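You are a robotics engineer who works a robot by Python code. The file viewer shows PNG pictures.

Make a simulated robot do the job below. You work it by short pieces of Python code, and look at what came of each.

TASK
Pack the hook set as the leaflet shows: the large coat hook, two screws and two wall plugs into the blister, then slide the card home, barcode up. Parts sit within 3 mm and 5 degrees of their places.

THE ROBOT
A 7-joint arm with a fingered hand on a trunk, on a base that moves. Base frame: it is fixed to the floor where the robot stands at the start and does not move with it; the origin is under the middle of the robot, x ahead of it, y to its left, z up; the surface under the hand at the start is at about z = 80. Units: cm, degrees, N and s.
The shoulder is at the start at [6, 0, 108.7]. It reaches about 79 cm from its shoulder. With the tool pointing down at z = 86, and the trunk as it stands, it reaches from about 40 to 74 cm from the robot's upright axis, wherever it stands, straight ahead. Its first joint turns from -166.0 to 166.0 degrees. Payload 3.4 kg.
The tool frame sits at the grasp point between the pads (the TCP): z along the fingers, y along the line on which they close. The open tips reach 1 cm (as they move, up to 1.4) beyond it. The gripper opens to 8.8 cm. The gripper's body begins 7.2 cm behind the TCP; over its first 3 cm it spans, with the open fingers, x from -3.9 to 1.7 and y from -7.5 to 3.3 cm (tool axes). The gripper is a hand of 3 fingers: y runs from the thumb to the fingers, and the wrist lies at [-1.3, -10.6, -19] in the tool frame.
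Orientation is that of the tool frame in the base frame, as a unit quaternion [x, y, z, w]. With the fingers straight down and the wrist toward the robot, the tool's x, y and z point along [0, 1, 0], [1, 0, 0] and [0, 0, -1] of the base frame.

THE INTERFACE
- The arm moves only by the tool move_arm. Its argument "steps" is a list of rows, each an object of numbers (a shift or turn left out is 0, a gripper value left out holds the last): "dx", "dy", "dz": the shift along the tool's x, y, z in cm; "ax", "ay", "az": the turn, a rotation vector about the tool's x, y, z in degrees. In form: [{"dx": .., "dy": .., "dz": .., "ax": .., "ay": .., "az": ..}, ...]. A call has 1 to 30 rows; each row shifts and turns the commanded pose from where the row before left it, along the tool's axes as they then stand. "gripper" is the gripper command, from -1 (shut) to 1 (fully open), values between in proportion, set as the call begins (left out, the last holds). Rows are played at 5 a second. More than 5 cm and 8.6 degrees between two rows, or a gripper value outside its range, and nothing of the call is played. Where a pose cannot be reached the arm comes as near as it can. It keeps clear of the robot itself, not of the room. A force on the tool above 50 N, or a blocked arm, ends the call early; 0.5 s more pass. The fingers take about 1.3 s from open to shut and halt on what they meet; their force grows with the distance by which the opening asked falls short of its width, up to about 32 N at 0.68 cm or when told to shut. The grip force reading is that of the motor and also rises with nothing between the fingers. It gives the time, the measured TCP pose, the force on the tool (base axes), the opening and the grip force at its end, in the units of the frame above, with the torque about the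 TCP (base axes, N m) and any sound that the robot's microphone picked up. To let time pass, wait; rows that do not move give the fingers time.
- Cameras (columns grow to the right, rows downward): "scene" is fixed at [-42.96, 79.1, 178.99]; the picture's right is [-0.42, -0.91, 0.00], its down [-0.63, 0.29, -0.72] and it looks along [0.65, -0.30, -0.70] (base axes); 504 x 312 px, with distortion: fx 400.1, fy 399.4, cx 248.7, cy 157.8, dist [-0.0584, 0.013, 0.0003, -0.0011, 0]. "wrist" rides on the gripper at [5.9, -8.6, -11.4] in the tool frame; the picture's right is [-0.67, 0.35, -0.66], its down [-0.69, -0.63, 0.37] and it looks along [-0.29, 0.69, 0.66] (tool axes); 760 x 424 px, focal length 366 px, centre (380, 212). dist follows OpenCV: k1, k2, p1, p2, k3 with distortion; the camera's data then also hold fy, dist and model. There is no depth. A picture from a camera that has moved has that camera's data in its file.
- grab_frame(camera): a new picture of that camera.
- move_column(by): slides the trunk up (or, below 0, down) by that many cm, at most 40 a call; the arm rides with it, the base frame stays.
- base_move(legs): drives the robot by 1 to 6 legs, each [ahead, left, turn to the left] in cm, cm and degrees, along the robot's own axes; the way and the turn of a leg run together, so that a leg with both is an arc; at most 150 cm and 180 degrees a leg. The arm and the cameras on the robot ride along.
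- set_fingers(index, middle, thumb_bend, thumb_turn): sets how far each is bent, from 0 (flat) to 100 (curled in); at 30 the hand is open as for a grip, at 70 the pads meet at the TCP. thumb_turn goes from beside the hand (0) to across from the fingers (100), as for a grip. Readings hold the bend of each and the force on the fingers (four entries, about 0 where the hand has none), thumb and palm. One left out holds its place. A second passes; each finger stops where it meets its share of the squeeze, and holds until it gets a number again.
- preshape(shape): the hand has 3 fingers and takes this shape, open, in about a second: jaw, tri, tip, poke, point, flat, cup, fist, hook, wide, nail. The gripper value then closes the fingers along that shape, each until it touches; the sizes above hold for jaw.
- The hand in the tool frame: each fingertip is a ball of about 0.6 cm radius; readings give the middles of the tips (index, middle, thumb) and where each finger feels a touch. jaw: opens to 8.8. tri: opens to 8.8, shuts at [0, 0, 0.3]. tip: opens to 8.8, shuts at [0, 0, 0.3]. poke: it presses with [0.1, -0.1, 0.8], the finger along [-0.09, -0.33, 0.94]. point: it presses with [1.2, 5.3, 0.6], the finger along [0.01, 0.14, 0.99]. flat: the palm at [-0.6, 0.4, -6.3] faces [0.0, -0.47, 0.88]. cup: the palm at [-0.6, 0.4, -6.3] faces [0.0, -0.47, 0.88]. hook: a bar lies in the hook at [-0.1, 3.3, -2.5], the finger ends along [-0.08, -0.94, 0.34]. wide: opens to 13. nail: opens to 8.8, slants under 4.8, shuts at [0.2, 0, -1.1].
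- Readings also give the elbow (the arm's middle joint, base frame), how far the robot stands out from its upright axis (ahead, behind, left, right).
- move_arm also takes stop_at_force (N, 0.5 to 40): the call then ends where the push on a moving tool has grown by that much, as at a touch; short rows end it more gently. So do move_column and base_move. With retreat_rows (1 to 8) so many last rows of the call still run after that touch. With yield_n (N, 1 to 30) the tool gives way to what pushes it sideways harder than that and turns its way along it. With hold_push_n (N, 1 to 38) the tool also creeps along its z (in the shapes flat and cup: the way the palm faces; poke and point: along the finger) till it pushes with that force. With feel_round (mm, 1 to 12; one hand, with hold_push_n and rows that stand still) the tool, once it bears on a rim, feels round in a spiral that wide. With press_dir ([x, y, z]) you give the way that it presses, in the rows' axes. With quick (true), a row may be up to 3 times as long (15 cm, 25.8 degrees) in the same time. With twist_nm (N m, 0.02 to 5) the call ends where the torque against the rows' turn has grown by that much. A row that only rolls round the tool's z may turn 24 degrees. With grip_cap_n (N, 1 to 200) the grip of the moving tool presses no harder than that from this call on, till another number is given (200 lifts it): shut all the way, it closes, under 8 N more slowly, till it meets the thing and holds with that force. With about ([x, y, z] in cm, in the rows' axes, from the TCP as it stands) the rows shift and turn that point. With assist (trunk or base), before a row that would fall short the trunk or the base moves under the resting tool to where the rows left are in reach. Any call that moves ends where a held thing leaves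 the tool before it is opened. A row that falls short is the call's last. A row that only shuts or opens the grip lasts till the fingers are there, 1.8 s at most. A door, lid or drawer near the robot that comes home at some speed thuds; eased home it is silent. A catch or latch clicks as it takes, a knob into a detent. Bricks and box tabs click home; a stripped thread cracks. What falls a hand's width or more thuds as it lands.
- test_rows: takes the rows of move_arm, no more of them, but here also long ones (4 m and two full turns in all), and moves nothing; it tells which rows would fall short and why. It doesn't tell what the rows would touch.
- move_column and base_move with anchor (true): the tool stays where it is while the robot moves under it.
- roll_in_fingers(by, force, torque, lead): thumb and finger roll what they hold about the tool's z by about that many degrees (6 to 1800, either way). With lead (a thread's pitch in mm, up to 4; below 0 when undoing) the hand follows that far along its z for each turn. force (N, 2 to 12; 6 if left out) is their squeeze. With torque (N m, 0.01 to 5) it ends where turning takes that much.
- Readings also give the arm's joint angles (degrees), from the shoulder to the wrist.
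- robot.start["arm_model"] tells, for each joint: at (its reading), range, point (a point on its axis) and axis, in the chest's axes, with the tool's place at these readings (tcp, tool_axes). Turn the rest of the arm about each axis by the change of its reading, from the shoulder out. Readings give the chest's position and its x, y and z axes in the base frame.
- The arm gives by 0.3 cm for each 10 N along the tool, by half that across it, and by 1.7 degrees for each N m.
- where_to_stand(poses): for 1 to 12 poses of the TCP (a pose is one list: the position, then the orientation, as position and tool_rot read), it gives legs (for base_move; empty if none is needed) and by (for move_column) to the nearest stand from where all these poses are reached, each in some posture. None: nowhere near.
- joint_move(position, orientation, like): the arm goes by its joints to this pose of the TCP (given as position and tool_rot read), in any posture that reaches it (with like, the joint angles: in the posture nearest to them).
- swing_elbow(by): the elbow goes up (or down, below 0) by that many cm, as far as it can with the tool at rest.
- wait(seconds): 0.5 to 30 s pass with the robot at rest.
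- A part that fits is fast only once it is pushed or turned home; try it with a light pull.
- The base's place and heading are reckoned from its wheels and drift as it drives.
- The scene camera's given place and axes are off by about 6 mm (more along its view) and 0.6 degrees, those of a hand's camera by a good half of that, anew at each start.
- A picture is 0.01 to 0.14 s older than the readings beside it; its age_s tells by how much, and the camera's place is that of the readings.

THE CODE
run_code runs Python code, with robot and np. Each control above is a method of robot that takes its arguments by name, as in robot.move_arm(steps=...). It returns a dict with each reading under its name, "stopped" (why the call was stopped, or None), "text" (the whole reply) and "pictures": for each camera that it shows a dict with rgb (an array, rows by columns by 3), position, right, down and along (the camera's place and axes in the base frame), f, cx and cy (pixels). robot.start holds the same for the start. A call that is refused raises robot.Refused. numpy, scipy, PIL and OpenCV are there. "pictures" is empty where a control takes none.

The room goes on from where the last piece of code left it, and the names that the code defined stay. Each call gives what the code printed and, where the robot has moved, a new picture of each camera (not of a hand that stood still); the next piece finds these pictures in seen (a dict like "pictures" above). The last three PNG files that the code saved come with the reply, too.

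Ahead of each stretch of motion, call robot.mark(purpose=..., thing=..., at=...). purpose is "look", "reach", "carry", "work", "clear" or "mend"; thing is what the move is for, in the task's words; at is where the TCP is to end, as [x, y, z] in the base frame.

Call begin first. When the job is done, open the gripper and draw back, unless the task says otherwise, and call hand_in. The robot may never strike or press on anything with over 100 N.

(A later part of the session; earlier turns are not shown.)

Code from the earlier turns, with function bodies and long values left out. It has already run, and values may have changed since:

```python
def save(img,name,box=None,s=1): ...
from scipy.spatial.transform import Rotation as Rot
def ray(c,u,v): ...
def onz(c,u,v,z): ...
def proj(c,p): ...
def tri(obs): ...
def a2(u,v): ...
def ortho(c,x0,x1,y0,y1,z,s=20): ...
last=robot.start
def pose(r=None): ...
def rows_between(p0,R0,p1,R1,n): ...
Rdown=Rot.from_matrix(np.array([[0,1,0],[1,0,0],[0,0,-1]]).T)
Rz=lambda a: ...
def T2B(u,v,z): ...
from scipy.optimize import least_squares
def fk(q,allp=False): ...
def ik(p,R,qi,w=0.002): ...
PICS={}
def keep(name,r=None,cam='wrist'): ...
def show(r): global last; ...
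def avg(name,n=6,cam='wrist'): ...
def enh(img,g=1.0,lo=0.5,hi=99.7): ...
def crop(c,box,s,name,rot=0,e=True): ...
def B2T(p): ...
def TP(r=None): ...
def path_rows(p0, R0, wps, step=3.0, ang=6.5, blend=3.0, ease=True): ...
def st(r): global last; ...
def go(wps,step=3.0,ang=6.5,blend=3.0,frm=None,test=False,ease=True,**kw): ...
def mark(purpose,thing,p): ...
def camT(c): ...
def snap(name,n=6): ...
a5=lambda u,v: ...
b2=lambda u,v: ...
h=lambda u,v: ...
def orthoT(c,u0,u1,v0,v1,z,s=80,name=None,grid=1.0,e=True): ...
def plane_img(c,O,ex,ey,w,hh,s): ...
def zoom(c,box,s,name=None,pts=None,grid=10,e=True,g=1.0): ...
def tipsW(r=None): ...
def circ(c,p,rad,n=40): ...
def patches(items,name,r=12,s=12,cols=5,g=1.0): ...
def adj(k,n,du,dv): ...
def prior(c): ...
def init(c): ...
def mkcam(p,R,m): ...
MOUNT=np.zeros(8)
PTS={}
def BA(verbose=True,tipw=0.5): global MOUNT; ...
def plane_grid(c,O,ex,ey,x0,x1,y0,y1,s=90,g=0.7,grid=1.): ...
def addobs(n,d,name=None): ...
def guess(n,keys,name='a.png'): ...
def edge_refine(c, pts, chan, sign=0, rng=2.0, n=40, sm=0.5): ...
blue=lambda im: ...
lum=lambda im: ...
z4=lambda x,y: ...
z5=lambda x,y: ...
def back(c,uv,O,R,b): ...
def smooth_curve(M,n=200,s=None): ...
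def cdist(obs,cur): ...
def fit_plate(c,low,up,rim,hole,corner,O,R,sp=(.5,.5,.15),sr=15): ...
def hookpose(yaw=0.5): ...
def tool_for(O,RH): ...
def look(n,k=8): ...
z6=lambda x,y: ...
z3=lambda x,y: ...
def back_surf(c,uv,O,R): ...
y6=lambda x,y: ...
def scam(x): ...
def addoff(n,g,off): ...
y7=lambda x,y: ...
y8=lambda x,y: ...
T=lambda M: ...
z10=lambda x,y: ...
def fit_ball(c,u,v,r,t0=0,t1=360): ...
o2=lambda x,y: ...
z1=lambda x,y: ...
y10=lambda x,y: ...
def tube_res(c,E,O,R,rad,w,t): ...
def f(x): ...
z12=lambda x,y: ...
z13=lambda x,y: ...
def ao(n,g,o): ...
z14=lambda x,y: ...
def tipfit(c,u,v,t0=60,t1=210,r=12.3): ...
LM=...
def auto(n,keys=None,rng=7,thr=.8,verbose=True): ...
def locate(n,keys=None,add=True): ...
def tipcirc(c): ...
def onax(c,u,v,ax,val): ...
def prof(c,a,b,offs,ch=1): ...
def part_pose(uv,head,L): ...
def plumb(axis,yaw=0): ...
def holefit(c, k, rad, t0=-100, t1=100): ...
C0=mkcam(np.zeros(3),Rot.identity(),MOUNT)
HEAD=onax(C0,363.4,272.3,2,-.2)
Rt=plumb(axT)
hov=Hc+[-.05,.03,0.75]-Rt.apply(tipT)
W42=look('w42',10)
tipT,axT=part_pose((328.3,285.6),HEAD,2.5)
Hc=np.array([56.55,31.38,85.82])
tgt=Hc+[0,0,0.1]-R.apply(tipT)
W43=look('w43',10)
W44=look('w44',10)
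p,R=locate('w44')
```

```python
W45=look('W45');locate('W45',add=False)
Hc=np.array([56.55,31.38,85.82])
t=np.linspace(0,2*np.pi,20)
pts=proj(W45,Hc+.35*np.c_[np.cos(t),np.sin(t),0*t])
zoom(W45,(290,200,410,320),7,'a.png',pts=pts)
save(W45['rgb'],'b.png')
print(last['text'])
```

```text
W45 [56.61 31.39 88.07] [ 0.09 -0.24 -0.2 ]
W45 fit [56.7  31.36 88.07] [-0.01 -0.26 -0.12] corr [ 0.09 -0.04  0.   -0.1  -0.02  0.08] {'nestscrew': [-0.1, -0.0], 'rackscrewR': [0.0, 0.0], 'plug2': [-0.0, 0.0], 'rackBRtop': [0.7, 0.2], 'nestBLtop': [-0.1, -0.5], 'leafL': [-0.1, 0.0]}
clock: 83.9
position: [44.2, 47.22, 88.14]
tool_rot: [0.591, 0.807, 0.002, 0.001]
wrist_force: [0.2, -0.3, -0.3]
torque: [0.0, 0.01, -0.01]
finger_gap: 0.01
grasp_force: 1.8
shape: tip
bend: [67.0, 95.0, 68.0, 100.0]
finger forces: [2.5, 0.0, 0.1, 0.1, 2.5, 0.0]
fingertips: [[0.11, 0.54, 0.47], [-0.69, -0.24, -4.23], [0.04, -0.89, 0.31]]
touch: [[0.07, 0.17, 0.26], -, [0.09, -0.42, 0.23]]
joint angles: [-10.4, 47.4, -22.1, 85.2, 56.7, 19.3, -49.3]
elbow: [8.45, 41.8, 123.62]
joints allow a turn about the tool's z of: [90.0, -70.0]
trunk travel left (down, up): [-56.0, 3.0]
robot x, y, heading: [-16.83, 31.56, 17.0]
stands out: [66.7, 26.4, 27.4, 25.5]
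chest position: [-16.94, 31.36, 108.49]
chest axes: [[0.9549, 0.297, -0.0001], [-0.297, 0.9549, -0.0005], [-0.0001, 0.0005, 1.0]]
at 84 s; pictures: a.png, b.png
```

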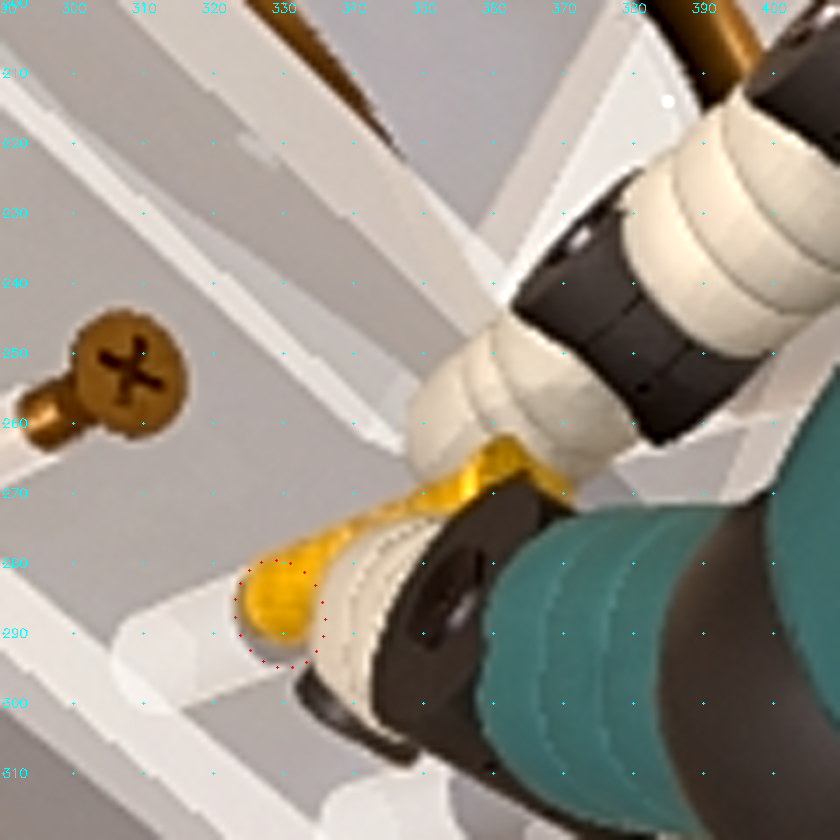

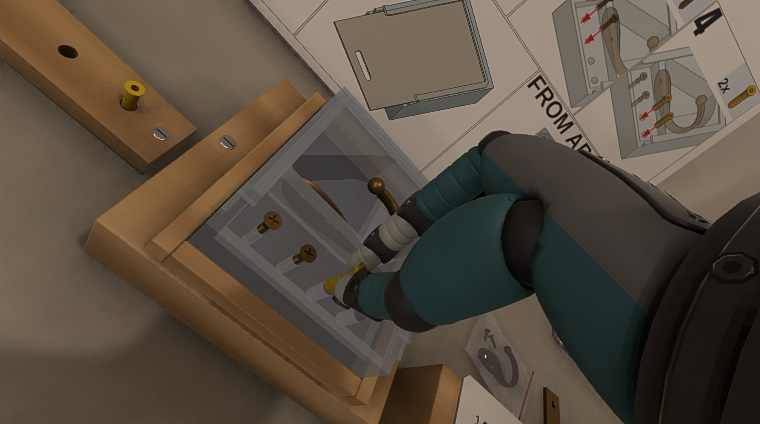

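```python
p,R=W45['fit']
tg=p+np.array([-.04,-.06,-.5])
mark('carry','wall plug',tg)
r=go([(p+np.array([-.04,-.06,-.08]),R),(tg,R)],step=.25,blend=0.1,frm=(p,R),stop_at_force=3)
W46=look('W46');locate('W46',add=False)
zoom(W46,(290,200,410,320),7,'a.png',pts=proj(W46,Hc+.35*np.c_[np.cos(t),np.sin(t),0*t]))
```

```text
T [56.68 31.35 87.51] rot [ 0.04 -0.25 -0.23] F [-0.19  0.38 -0.1 ] tq [-0.01  0.03 -0.01] gap 0.01 grip 1.8 ff [2.5, 0.0, 0.0, 0.0, 2.5, 0.1] stopped None t 85.1
  q [-9.6, 47.9, -21.3, 85.1, 57.1, 18.7, -50.2] tips [[0.11, 0.54, 0.47], [-0.69, -0.24, -4.23], [0.04, -0.89, 0.31]] chest [-16.93, 31.36, 108.49]
   ['touch: [[0.12, 0.15, 0.2], -, [0.11, -0.45, 0.14]]', "joints allow a turn about the tool's z of: [90.0, -70.0]"]
W46 [56.76 31.29 87.55] [ 0.1  -0.27 -0.19]
W46 fit [56.72 31.21 87.55] [ 0.   -0.26 -0.11] corr [-0.05 -0.08  0.01 -0.09  0.    0.07] {'nestscrew': [-0.1, -0.0], 'rackscrewR': [-0.1, -0.0], 'plug2': [-0.1, 0.1], 'rackBRtop': [0.6, 0.3], 'nestBLtop': [0.1, -0.4], 'leafL': [-0.1, 0.1]}
at 85 s; pictures: scene, wrist, a.png
```

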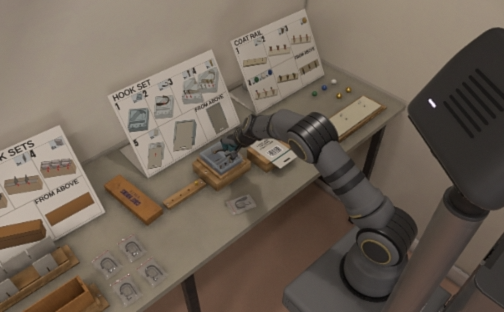

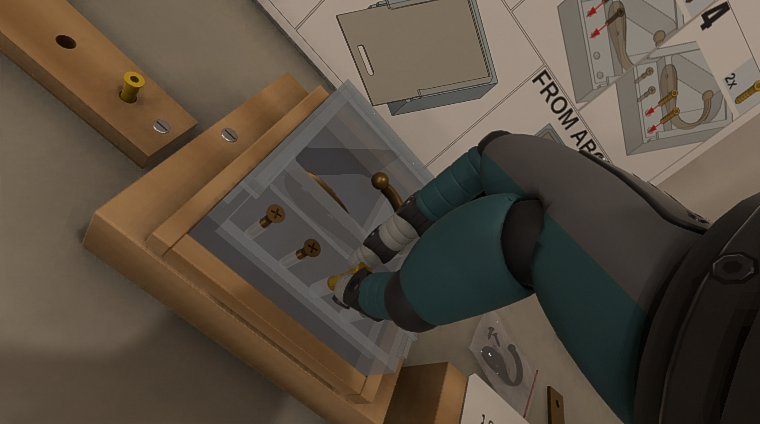

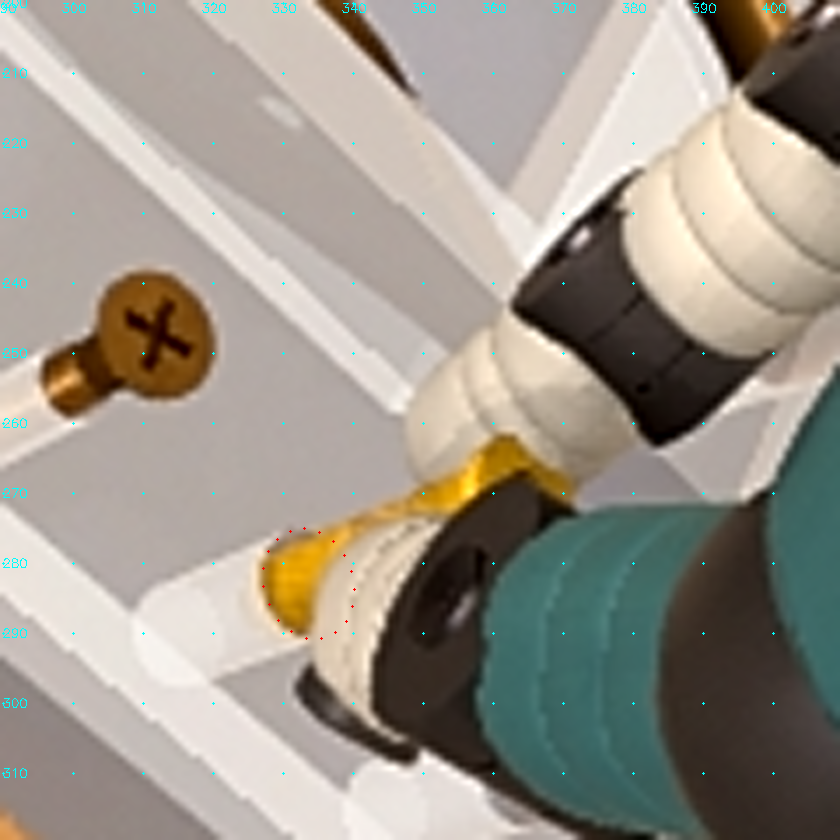

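```python
p,R=W46['fit']
top=np.array([57.0,32.2,91.0])
mark('clear','wall plug',top)
r=robot.move_arm(steps=[{},{}],gripper=-0.74);st(r)
r=go([(p+[.08,0,1.6],R),(top,Rdown)],step=1.2,blend=.8,frm=(p,R))
W47=look('W47');locate('W47')
zoom(W47,(220,220,380,380),5,'a.png')
```

```text
T [56.65 31.29 87.72] rot [-0.03 -0.16  0.27] F [-0.5  -0.57  0.4 ] tq [ 0.01 -0.01  0.01] gap 1.29 grip 1.8 ff [0.8, 0.1, 0.0, 0.1, 0.0, 0.0] stopped None t 86.9
  q [-9.4, 47.7, -20.9, 85.1, 57.1, 18.8, -50.8] tips [[0.1, 1.05, 0.37], [-0.71, -0.34, -4.14], [0.01, -1.3, 0.39]] chest [-16.95, 31.35, 108.49]
   ['mean force: [-0.08, 0.03, 0.93]', 'touch: [[0.31, 1.43, 0.71], -, -]', "joints allow a turn about the tool's z of: [90.0, -70.0]"]
T [56.65 31.33 87.68] rot [-0.03 -0.16  0.27] F [-1.16 -0.68  1.3 ] tq [ 0.01  0.01 -0.02] gap 1.28 grip 0.0 ff [1.6, 0.0, 0.0, 0.0, 0.0, 0.0] stopped stopped in row 1: the held thing left the tool; the commanded pose is now the measured one t 87.6
  q [-9.3, 47.7, -20.8, 85.1, 57.1, 18.7, -50.8] tips [[-0.05, 1.16, 0.32], [-0.68, -0.34, -4.0], [0.01, -1.17, 0.14]] chest [-16.96, 31.36, 108.5]
   ['touch: [[0.29, 1.59, 0.65], -, -]', "joints allow a turn about the tool's z of: [90.0, -70.0]", 'stopped in row 1: the held thing left the tool; the commanded pose is now the measured one']
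W47 [56.66 31.31 87.67] [ 0.06 -0.26  0.29]
W47 fit [56.69 31.31 87.65] [-0.09 -0.28  0.39] corr [ 0.03 -0.01 -0.02 -0.15 -0.03  0.1 ] {'nestscrew': [-0.2, -0.0], 'rackscrewR': [0.2, 0.2], 'plug2': [-0.0, -0.1], 'rackBRtop': [0.6, 0.2], 'nestBLtop': [-0.2, -0.6], 'leafL': [-0.0, 0.0]}
at 88 s; pictures: scene, wrist, a.png
```

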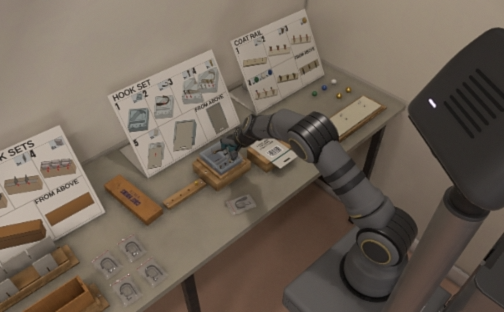

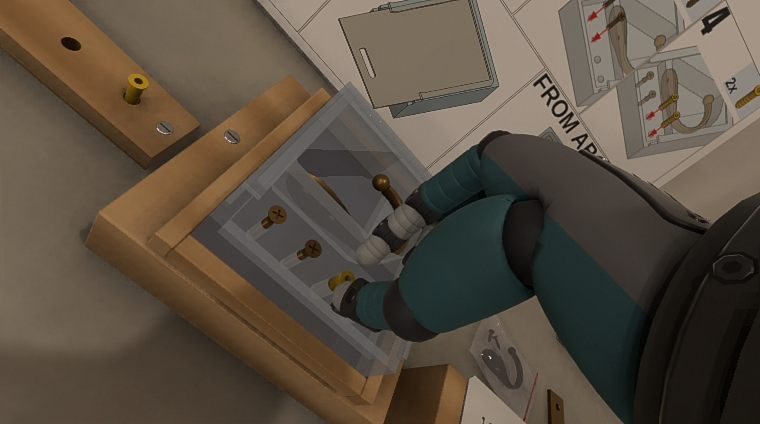

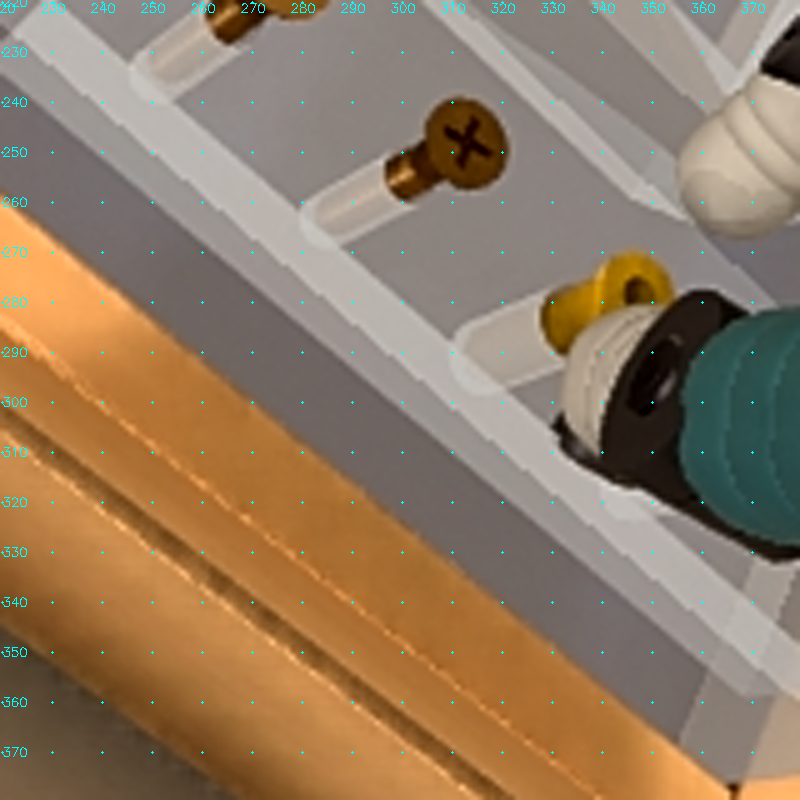

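```python
p,R=W47['fit']
top=np.array([57.2,33.5,91.0])
mark('clear','wall plug',top)
r=go([(p+[-.05,0,2.0],R),(top,Rdown)],step=1.2,blend=.8,frm=(p,R))
W48=look('W48');locate('W48')
zoom(W48,(220,240,380,400),5,'a.png')
```

```text
T [57.16 33.48 90.94] rot [ 0.44  0.18 -0.14] F [-0.4  -0.92  0.  ] tq [ 0.03  0.01 -0.02] gap 1.02 grip 0.0 ff [0.1, 0.0, 0.1, 0.0, 0.0, 0.0] stopped None t 89.1
  q [-16.6, 45.7, -27.9, 83.8, 51.7, 23.4, -40.1] tips [[0.05, 1.11, 0.39], [-0.68, -0.34, -4.0], [0.01, -1.17, 0.14]] chest [-16.94, 31.37, 108.49]
   ["joints allow a turn about the tool's z of: [90.0, -70.0]"]
W48 [57.18 33.41 90.96] [ 0.44  0.15 -0.1 ]
W48 fit [57.16 33.4  90.97] [ 0.4   0.12 -0.14] corr [-0.01 -0.01  0.01 -0.03 -0.03 -0.04] {'nestscrew': [-0.1, -0.1], 'rackscrewR': [0.2, 0.1], 'plug2': [-0.1, -0.1], 'rackBRtop': [0.0, 0.2], 'nestBLtop': [-0.0, -0.0], 'leafL': [0.1, -0.0]}
at 89 s; pictures: scene, wrist, a.png
```

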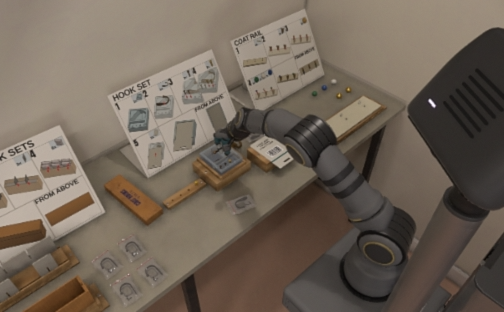

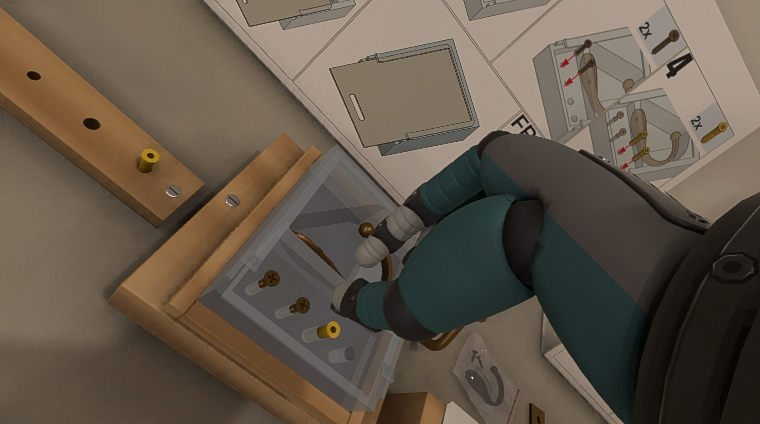

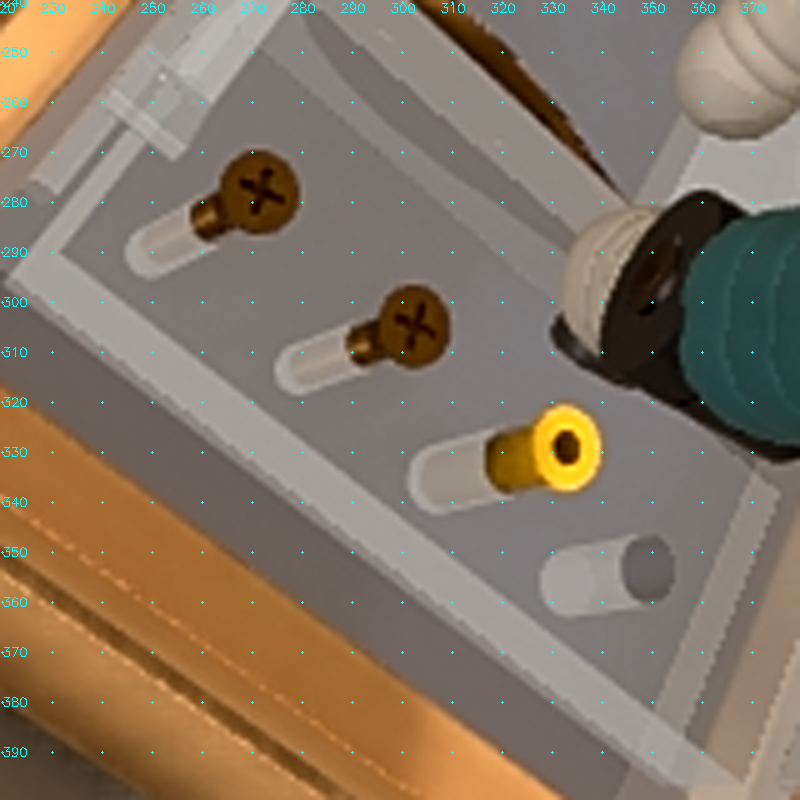

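```python
print('plug1 top',onz(W48,332.8,329.1,86.8),onax(W48,332.8,329.1,0,56.55), tri([(W48,332.8,329.1),(W47,347.3,278.3)]))
print(PTS['H4'],PTS['H3'])
PTS['H4']=onz(W48,349.2,353.3,85.82);print(PTS['H4'])
print(holefit(W48,'H4',.35))
print('s1',onz(W48,271.8,277.9,86.8),'s2',onz(W48,302.3,304.8,86.8))
print(PTS['plug2'])
```

```text
plug1 top [56.53 31.39 86.8 ] [56.55 31.38 86.77] (array([56.44, 31.48, 86.98]), [array([-0., -0.]), array([0., 0.])])
[56.6  29.37 85.82] [56.57 31.36 85.82]
[56.58 29.4  85.82]
(array([349.19, 353.28]), array([56.58, 29.4 ,  0.35]))
s1 [56.53 35.39 86.8 ] s2 [56.48 33.42 86.8 ]
[59.43 43.6  82.85]
at 89 s; pictures: none, as the robot has not moved
```

```python
H4c=np.array([56.58,29.40,85.82])
G=PTS['plug2']+np.array([0,-.08,-.05])
p,R=W48['fit']
mark('reach','wall plug',G)
r=go([(np.array([G[0],G[1],90.5]),Rdown),(G+[0,0,1.0],Rdown)],step=2.5,blend=3,frm=(p,R),gripper=-0.58)
W49=look('W49');locate('W49')
p,R=W49['fit']
print('plug top in tool',R.inv().apply(PTS['plug2']-p))
zoom(W49,(290,210,410,330),7,'a.png',pts=proj(W49,PTS['plug2']))
```

```text
T [59.49 43.65 83.77] rot [ 0.    0.   -0.14] F [0.15 0.48 0.6 ] tq [-0.04  0.06 -0.01] gap 1.75 grip 0.0 ff [0.1, 0.0, 0.0, 0.0, 0.1, 0.1] stopped None t 91.7
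  q [-27.4, 61.3, -29.6, 72.3, 48.2, 18.3, -21.8] tips [[0.02, 1.55, 0.37], [-0.68, -0.34, -4.0], [-0.09, -1.68, 0.16]] chest [-16.94, 31.39, 108.49]
   ["joints allow a turn about the tool's z of: [60.0, -60.0]"]
W49 [59.48 43.63 83.77] [ 0.04 -0.16 -0.15]
W49 fit [59.49 43.62 83.77] [ 0.04 -0.17 -0.16] corr [ 0.01 -0.01  0.   -0.   -0.01 -0.02] {'leafH': [0.0, 0.0]}
plug top in tool [-0.02 -0.06  0.92]
at 92 s; pictures: scene, wrist, a.png
```

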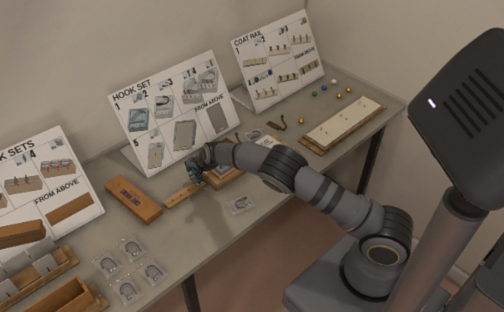

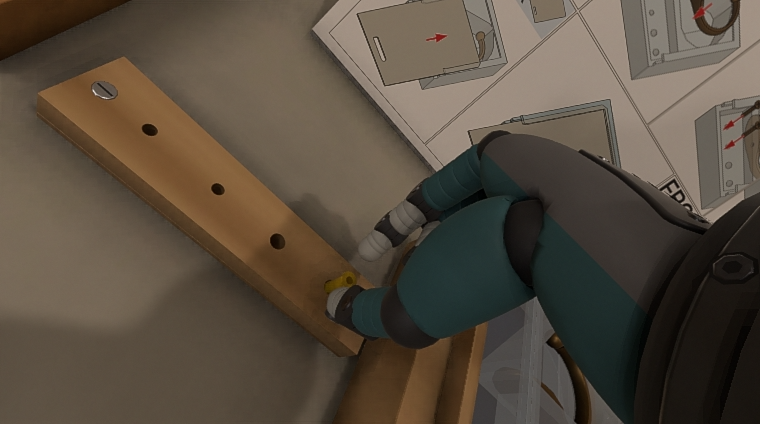

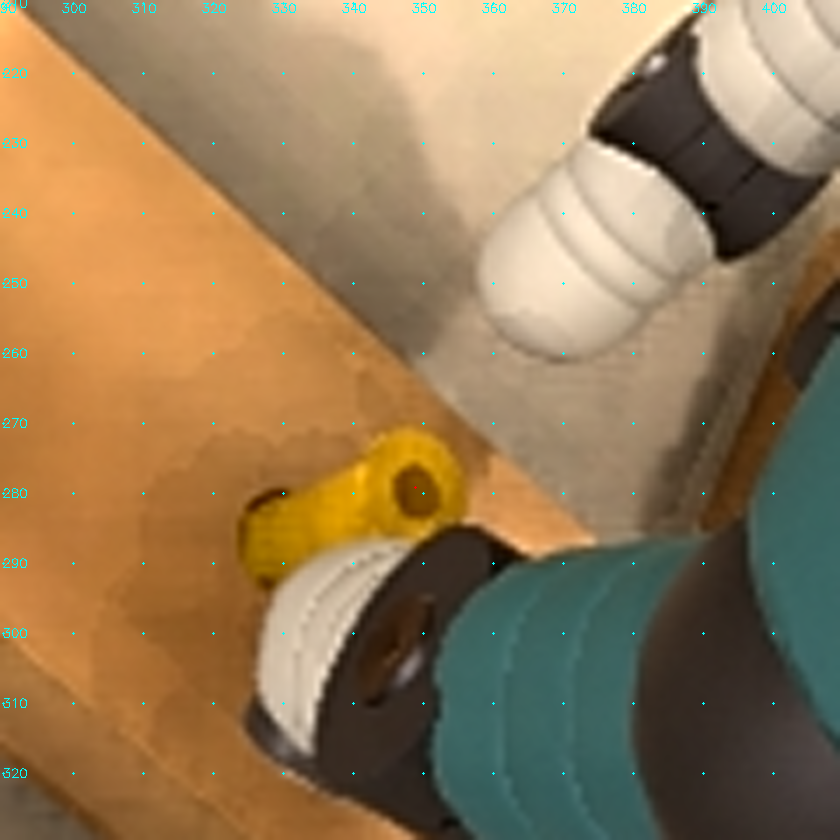

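```python
print(proj(W49,PTS['plug2']), onax(C0,348.8,279.5,2,.92), onz(W49,348.8,279.5,82.85))
print(PTS.get('rackscrewL'),proj(W49,PTS['rackscrewL']))
zoom(W49,(80,70,130,110),10,'a.png',pts=proj(W49,PTS['rackscrewL']))
```

```text
[[348.87 279.2 ]] [-0.02 -0.07  0.92] [59.42 43.59 82.85]
[59.29 55.09 81.46] [[104.42  89.9 ]]
at 92 s; pictures: a.png
```

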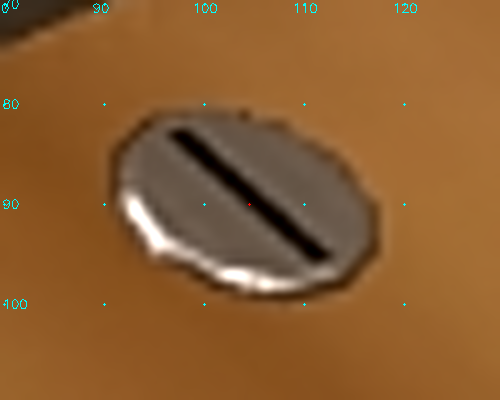

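```python
p,R=W49['fit']
tg=PTS['plug2']-Rdown.apply([.07,0,-.13])
mark('reach','wall plug',tg)
r=go([(tg,Rdown)],step=.6,frm=(p,R))
W50=look('W50');locate('W50')
p,R=W50['fit']
print('plug top in tool',R.inv().apply(PTS['plug2']-p))
zoom(W50,(290,210,410,330),7,'a.png',pts=proj(W50,PTS['plug2']))
```

```text
T [59.32 43.51 82.71] rot [-0.39  0.14  0.27] F [ 0.38 -0.12 -0.2 ] tq [-0.04  0.    0.02] gap 1.75 grip 0.0 ff [0.0, 0.1, 0.0, 0.1, 0.0, 0.1] stopped None t 92.5
  q [-26.6, 62.3, -28.6, 71.9, 48.1, 17.7, -22.7] tips [[0.02, 1.55, 0.37], [-0.68, -0.34, -4.0], [-0.09, -1.68, 0.16]] chest [-16.94, 31.39, 108.49]
   ["joints allow a turn about the tool's z of: [60.0, -60.0]"]
W50 [59.38 43.48 82.78] [-0.41  0.13  0.35]
W50 fit [59.49 43.43 82.78] [-0.39  0.12  0.27] corr [ 0.11 -0.06 -0.    0.02 -0.   -0.08] {'leafL': [-0.2, -0.1], 'leafH': [0.2, 0.1]}
plug top in tool [ 0.17 -0.06 -0.07]
at 93 s; pictures: scene, wrist, a.png
```

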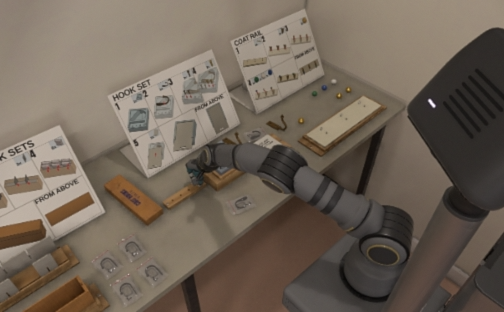

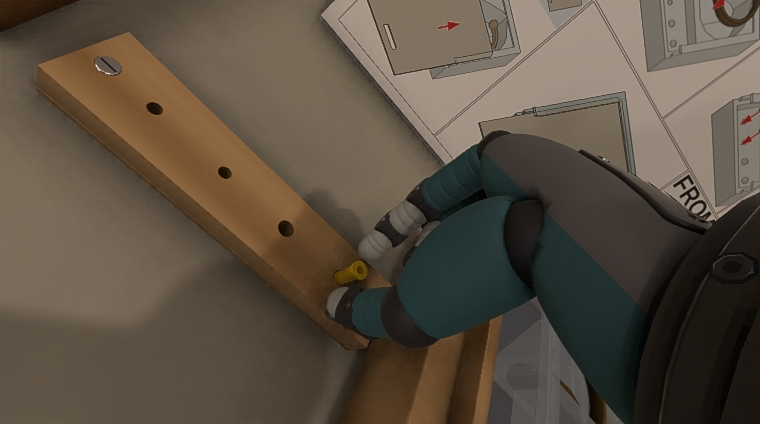

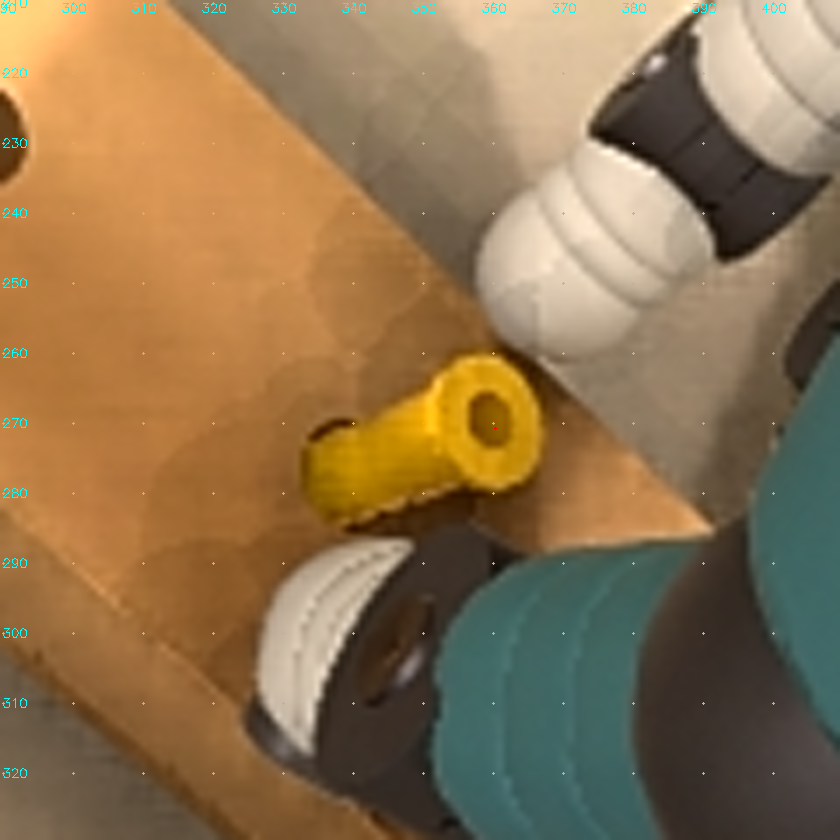

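```python
x=onax(C0,359.4,269.5,2,-.08);print(x, onz(W50,359.4,269.5,82.85))
d=x-np.array([.07,0,-.13]);print(d)
r=robot.move_arm(steps=[dict(dx=float(d[0])*.75,dy=float(d[1])*.5,dz=float(d[2]))]);st(r)
W51=look('W51');locate('W51')
p,R=W51['fit']
print('plug top in tool',R.inv().apply(PTS['plug2']-p))
zoom(W51,(290,210,410,330),7,'a.png',pts=proj(W51,PTS['plug2']))
```

```text
[ 0.23 -0.05 -0.08] [59.45 43.66 82.85]
[ 0.16 -0.05  0.05]
T [59.48 43.55 82.76] rot [-0.39  0.14  0.27] F [-0.26  0.19  0.  ] tq [-0.03 -0.01 -0.03] gap 1.75 grip 0.0 ff [0.0, 0.0, 0.1, 0.0, 0.0, 0.1] stopped None t 93.1
  q [-26.7, 62.4, -28.7, 71.8, 48.1, 17.7, -22.6] tips [[0.02, 1.55, 0.37], [-0.68, -0.34, -4.0], [-0.09, -1.68, 0.16]] chest [-16.94, 31.39, 108.49]
   ["joints allow a turn about the tool's z of: [60.0, -60.0]"]
W51 [59.46 43.48 82.77] [-0.43  0.14  0.34]
W51 fit [59.49 43.48 82.69] [-0.4   0.18  0.31] corr [ 0.03  0.   -0.08  0.02  0.05 -0.02] {'leafL': [-0.3, -0.1], 'leafH': [0.2, 0.1]}
plug top in tool [ 0.12 -0.06 -0.16]
at 93 s; pictures: scene, wrist, a.png
```

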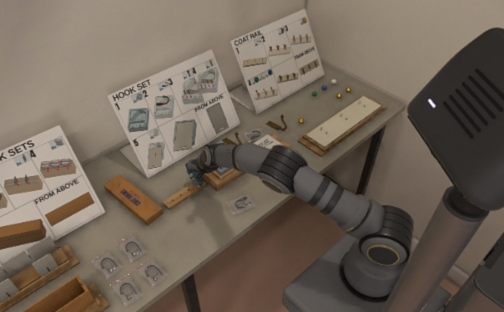

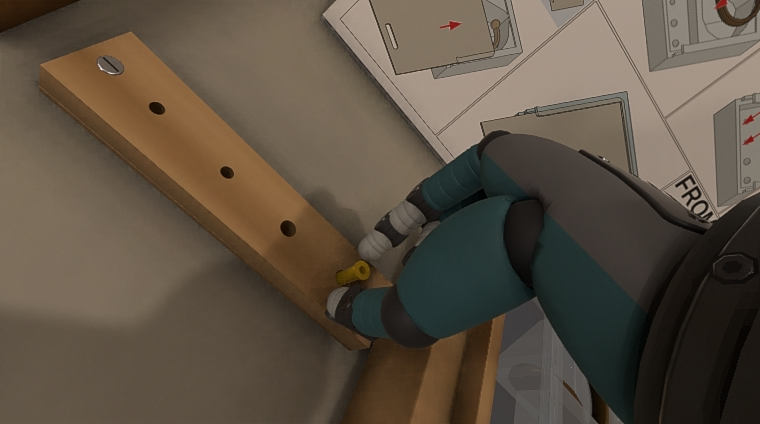

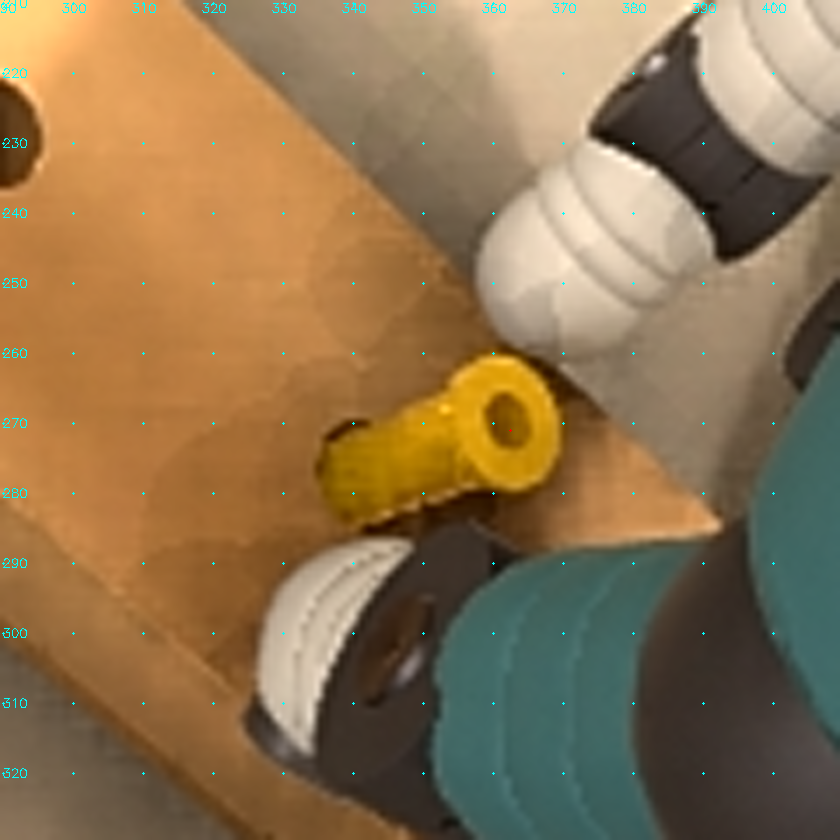

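```python
def darkc(c,u,v,r=11):
    im=np.asarray(c['rgb'],float).mean(2);u0,v0=int(u),int(v)
    w=im[v0-r:v0+r+1,u0-r:u0+r+1];bg=np.median(np.r_[w[0],w[-1],w[:,0],w[:,-1]]);lo=np.percentile(w,3)
    m=np.clip((bg*.9-w)/(bg*.9-lo*1.5),0,1);yy,xx=np.mgrid[-r:r+1,-r:r+1]
    return u0+(m*xx).sum()/m.sum(),v0+(m*yy).sum()/m.sum()
h49=[darkc(W49,*q) for q in [(150,129),(217,189),(277,241)]]
h51=[darkc(W51,*q) for q in [(157,108),(227,172),(288,228)]]
HX=[onz(W49,*q,81.4) for q in h49];print(HX)
ob=auto('W51',None);print(ob)
X=np.array(HX+[PTS['plug2']]+[PTS[k] for k in ob]);U=np.array(h51+[(362.0,269.7)]+[ob[k] for k in ob])
p,R=W51['prior']
def f(x):
    cam=mkcam(p+x[:3],Rot.from_rotvec(np.radians(x[3:]))*R,MOUNT)
    return np.r_[((proj(cam,X)-U)/.35).ravel(),x[:3]/.12,x[3:]/.15]
s=least_squares(f,np.zeros(6),loss='soft_l1');x=s.x;print(x,s.fun[:-6]*.35)
pf,Rf=p+x[:3],Rot.from_rotvec(np.radians(x[3:]))*R
print(pf,Rf.inv().apply(PTS['plug2']-pf))
```

```text
[array([59.33, 53.21, 81.4 ]), array([59.36, 50.  , 81.4 ]), array([59.36, 46.79, 81.4 ])]
{'leafL': (np.float64(435.41471360344855), np.float64(135.44116492963389)), 'leafH': (np.float64(321.8196096014732), np.float64(14.081017629314307))}
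[-0.04 -0.02 -0.04  0.01  0.01  0.07] [-0.04 -0.04  0.02  0.08 -0.28  0.33  0.25 -0.22 -0.44 -0.24  0.48  0.07]
[59.42 43.46 82.73] [ 0.14  0.02 -0.12]
at 93 s; pictures: none, as the robot has not moved
```

```python
LM.pop('plug2',None)
r=robot.move_arm(steps=[{},{},{}],gripper=-1,grip_cap_n=2);st(r)
W52=look('W52')
zoom(W52,(290,210,410,330),7,'a.png')
```

```text
T [59.4  43.49 82.74] rot [-0.39  0.14  0.27] F [ 1.3  -0.21  0.2 ] tq [0.02 0.   0.  ] gap 0.09 grip 1.8 ff [2.6, 0.1, 0.0, 0.0, 1.7, 0.1] stopped None t 94.4
  q [-26.6, 62.4, -28.5, 72.0, 48.2, 17.4, -22.8] tips [[0.14, 0.6, 0.41], [-0.71, -0.28, -4.24], [0.06, -0.95, 0.17]] chest [-16.93, 31.39, 108.49]
   ['mean force: [0.56, -0.06, 0.27]', 'touch: [[0.19, 0.26, 0.4], -, [0.18, -0.5, -0.04]]', "joints allow a turn about the tool's z of: [60.0, -60.0]"]
W52 [59.44 43.43 82.72] [-0.38  0.14  0.32]
at 94 s; pictures: scene, wrist, a.png
```

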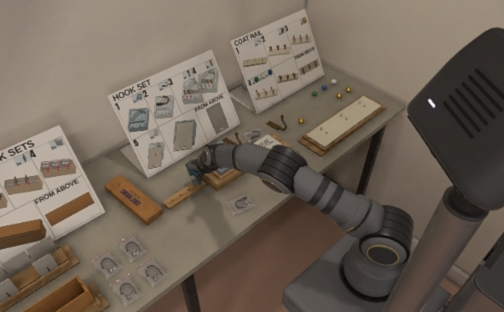

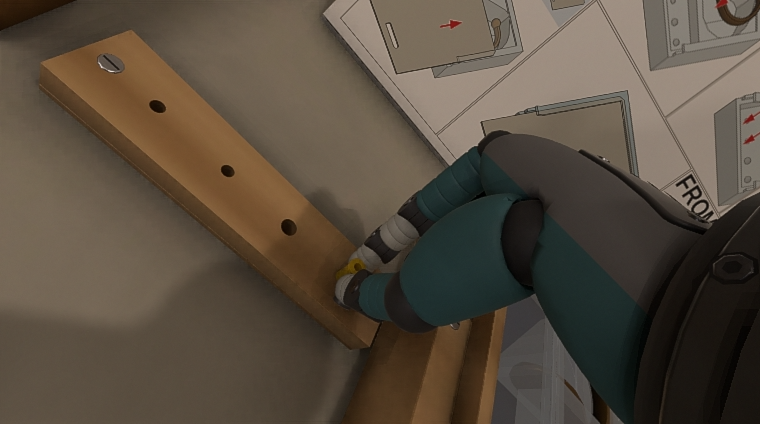

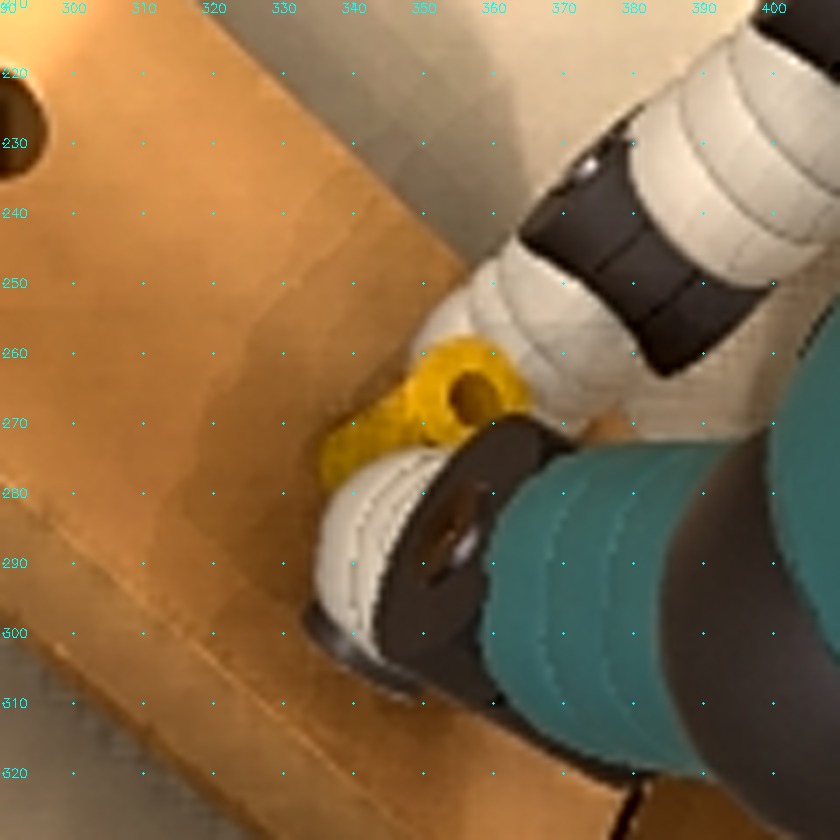

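```python
for z in (-.12,-.2): print(onax(C0,357,266.6,2,z))
print(W52['tips'])
print(onz(W52,*darkc(W52,289,227),81.4))
zoom(W52,(325,240,385,300),14,'a.png',pts=proj(C0,np.array([[.1,-.15,-.13],[.1,-.15,1.3]])))
```

```text
[ 0.41 -0.06 -0.12]
[ 0.45 -0.12 -0.2 ]
[[ 0.14  0.6   0.41]
 [-0.71 -0.28 -4.24]
 [ 0.06 -0.95  0.17]]
[59.47 46.78 81.4 ]
at 94 s; pictures: a.png
```

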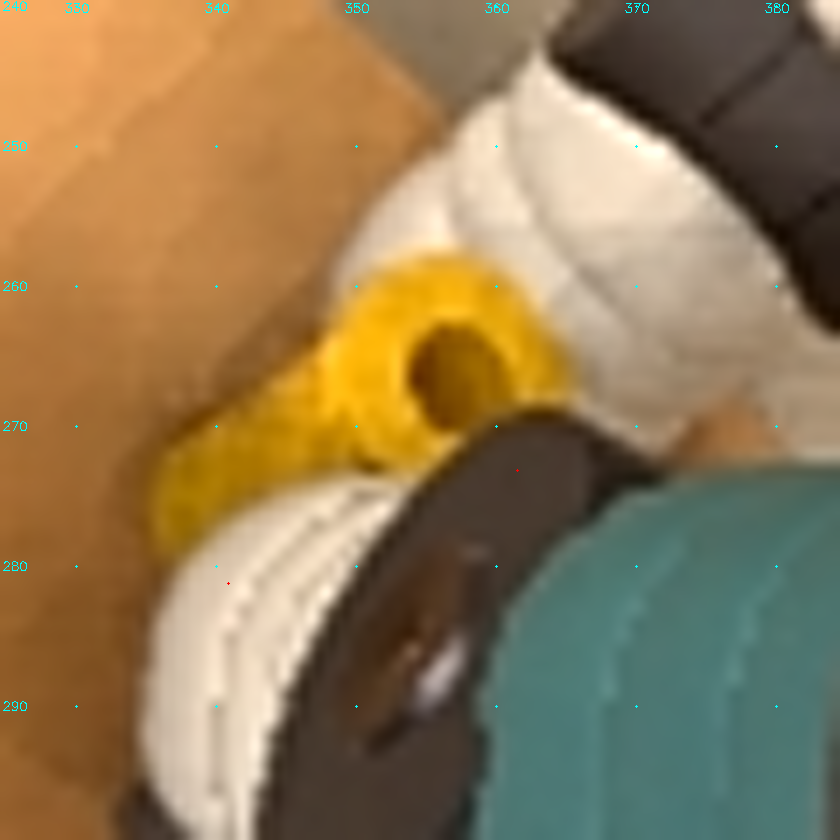

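```python
p,R=W52['fit']
mark('mend','wall plug',p+[0,.2,0])
r=robot.move_arm(steps=[{},{},dict(dx=.2,dy=.05,dz=.03)],gripper=-0.62);st(r)
W53=look('W53')
zoom(W53,(325,240,385,300),14,'a.png',pts=proj(C0,np.array([[.1,-.05,-.13],[.1,-.05,1.3]])))
```

```text
T [59.34 43.72 82.63] rot [-0.39  0.14  0.27] F [-0.83  0.37 -1.  ] tq [-0.01 -0.03  0.01] gap 1.65 grip 0.1 ff [0.0, 0.1, 0.0, 0.1, 0.0, 0.1] stopped None t 96.6
  q [-27.0, 62.5, -28.7, 71.9, 48.1, 17.5, -22.4] tips [[0.03, 1.45, 0.33], [-0.72, -0.35, -3.95], [-0.02, -1.5, 0.25]] chest [-16.94, 31.4, 108.49]
   ["joints allow a turn about the tool's z of: [60.0, -60.0]"]
W53 [59.33 43.72 82.65] [-0.43  0.22  0.35]
at 97 s; pictures: scene, wrist, a.png
```

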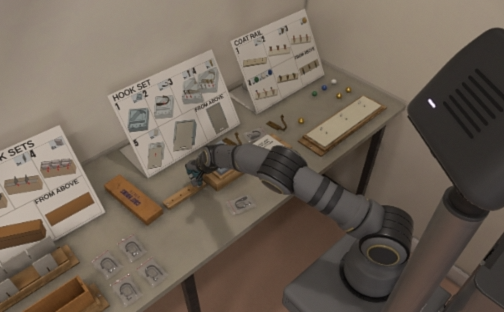

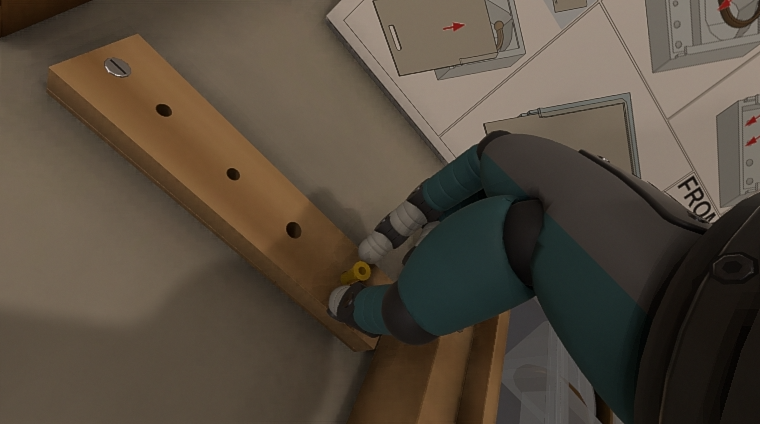

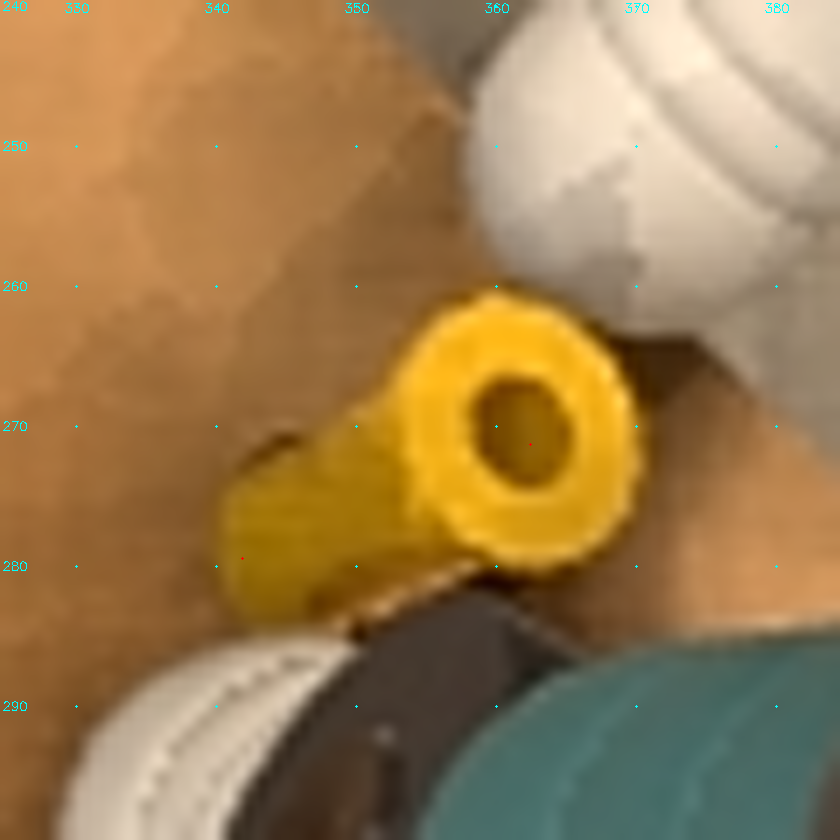

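```python
def rackfit(c,guess,name):
    h=[darkc(c,*q) for q in guess]
    ob=auto(name,None)
    X=np.array(HX+[PTS[k] for k in ob]);U=np.array(h+[ob[k] for k in ob]);p,R=c['prior']
    def f(x):
        cam=mkcam(p+x[:3],Rot.from_rotvec(np.radians(x[3:]))*R,MOUNT)
        return np.r_[((proj(cam,X)-U)/.35).ravel(),x[:3]/.12,x[3:]/.15]
    s=least_squares(f,np.zeros(6),loss='soft_l1');x=s.x;print(x,s.fun[:-6]*.35)
    c['fit']=(p+x[:3],Rot.from_rotvec(np.radians(x[3:]))*R);c.update(mkcam(*c['fit'],MOUNT));return c['fit']
pf,Rf=rackfit(W53,[(164,110),(233,174),(293,230)],'W53');print(pf)
top=onz(W53,361.9,270.4,82.85);print(top,Rf.inv().apply(top-pf))
base=np.array([59.37,43.59,81.4]);print(Rf.inv().apply(base-pf),proj(W53,base))
pf2,Rf2=rackfit(W52,[(157,106),(228,171),(289,227)],'W52');print(pf2,onz(W52,357,266.6,82.85))
for n in ['W40','W41','W42','W39','W38']:
    if n in PICS: print(n,PICS[n]['fit'][0],PICS[n]['tips'].tolist())
```

```text
[-0.01 -0.07  0.    0.03 -0.07 -0.01] [ 0.03  0.03  0.07 -0.01 -0.14  0.05  0.05 -0.08]
[59.32 43.65 82.65]
[59.23 43.82 82.85] [ 0.17 -0.09 -0.2 ]
[-0.05  0.05  1.25] [[345.81 279.53]]
[-0.05 -0.   -0.08  0.07 -0.06  0.06] [-0.06 -0.07  0.22  0.08 -0.21  0.17 -0.34 -0.48  0.38  0.04]
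[59.39 43.43 82.64] [59.26 43.88 82.85]
at 97 s; pictures: none, as the robot has not moved
```

```python
mark('reach','wall plug',pf+[0,.08,0])
r=robot.move_arm(steps=[dict(dx=.08,dy=0,dz=-.02)]);st(r)
W54=look('W54',4)
pf,Rf=rackfit(W54,[(166,111),(235,175),(295,231)],'W54');print(pf)
zoom(W54,(325,240,385,300),14,'a.png',pts=proj(C0,np.array([[.075,-.09,-.2],[.075,-.09,1.25]])))
```

```text
T [59.36 43.76 82.77] rot [-0.39  0.14  0.27] F [-0.06 -0.19 -0.3 ] tq [-0.01 -0.01  0.  ] gap 1.65 grip 0.0 ff [0.1, 0.0, 0.1, 0.1, 0.1, 0.1] stopped None t 97.2
  q [-27.1, 62.6, -28.8, 71.8, 48.1, 17.6, -22.2] tips [[0.03, 1.45, 0.33], [-0.72, -0.35, -3.95], [-0.02, -1.5, 0.25]] chest [-16.94, 31.39, 108.49]
   ["joints allow a turn about the tool's z of: [60.0, -60.0]"]
W54 [59.39 43.77 82.71] [-0.42  0.15  0.35]
[-0.06 -0.05 -0.01  0.04 -0.02 -0.02] [ 0.07 -0.03  0.02 -0.06 -0.11  0.16  0.   -0.05]
[59.33 43.72 82.69]
at 97 s; pictures: scene, wrist, a.png
```

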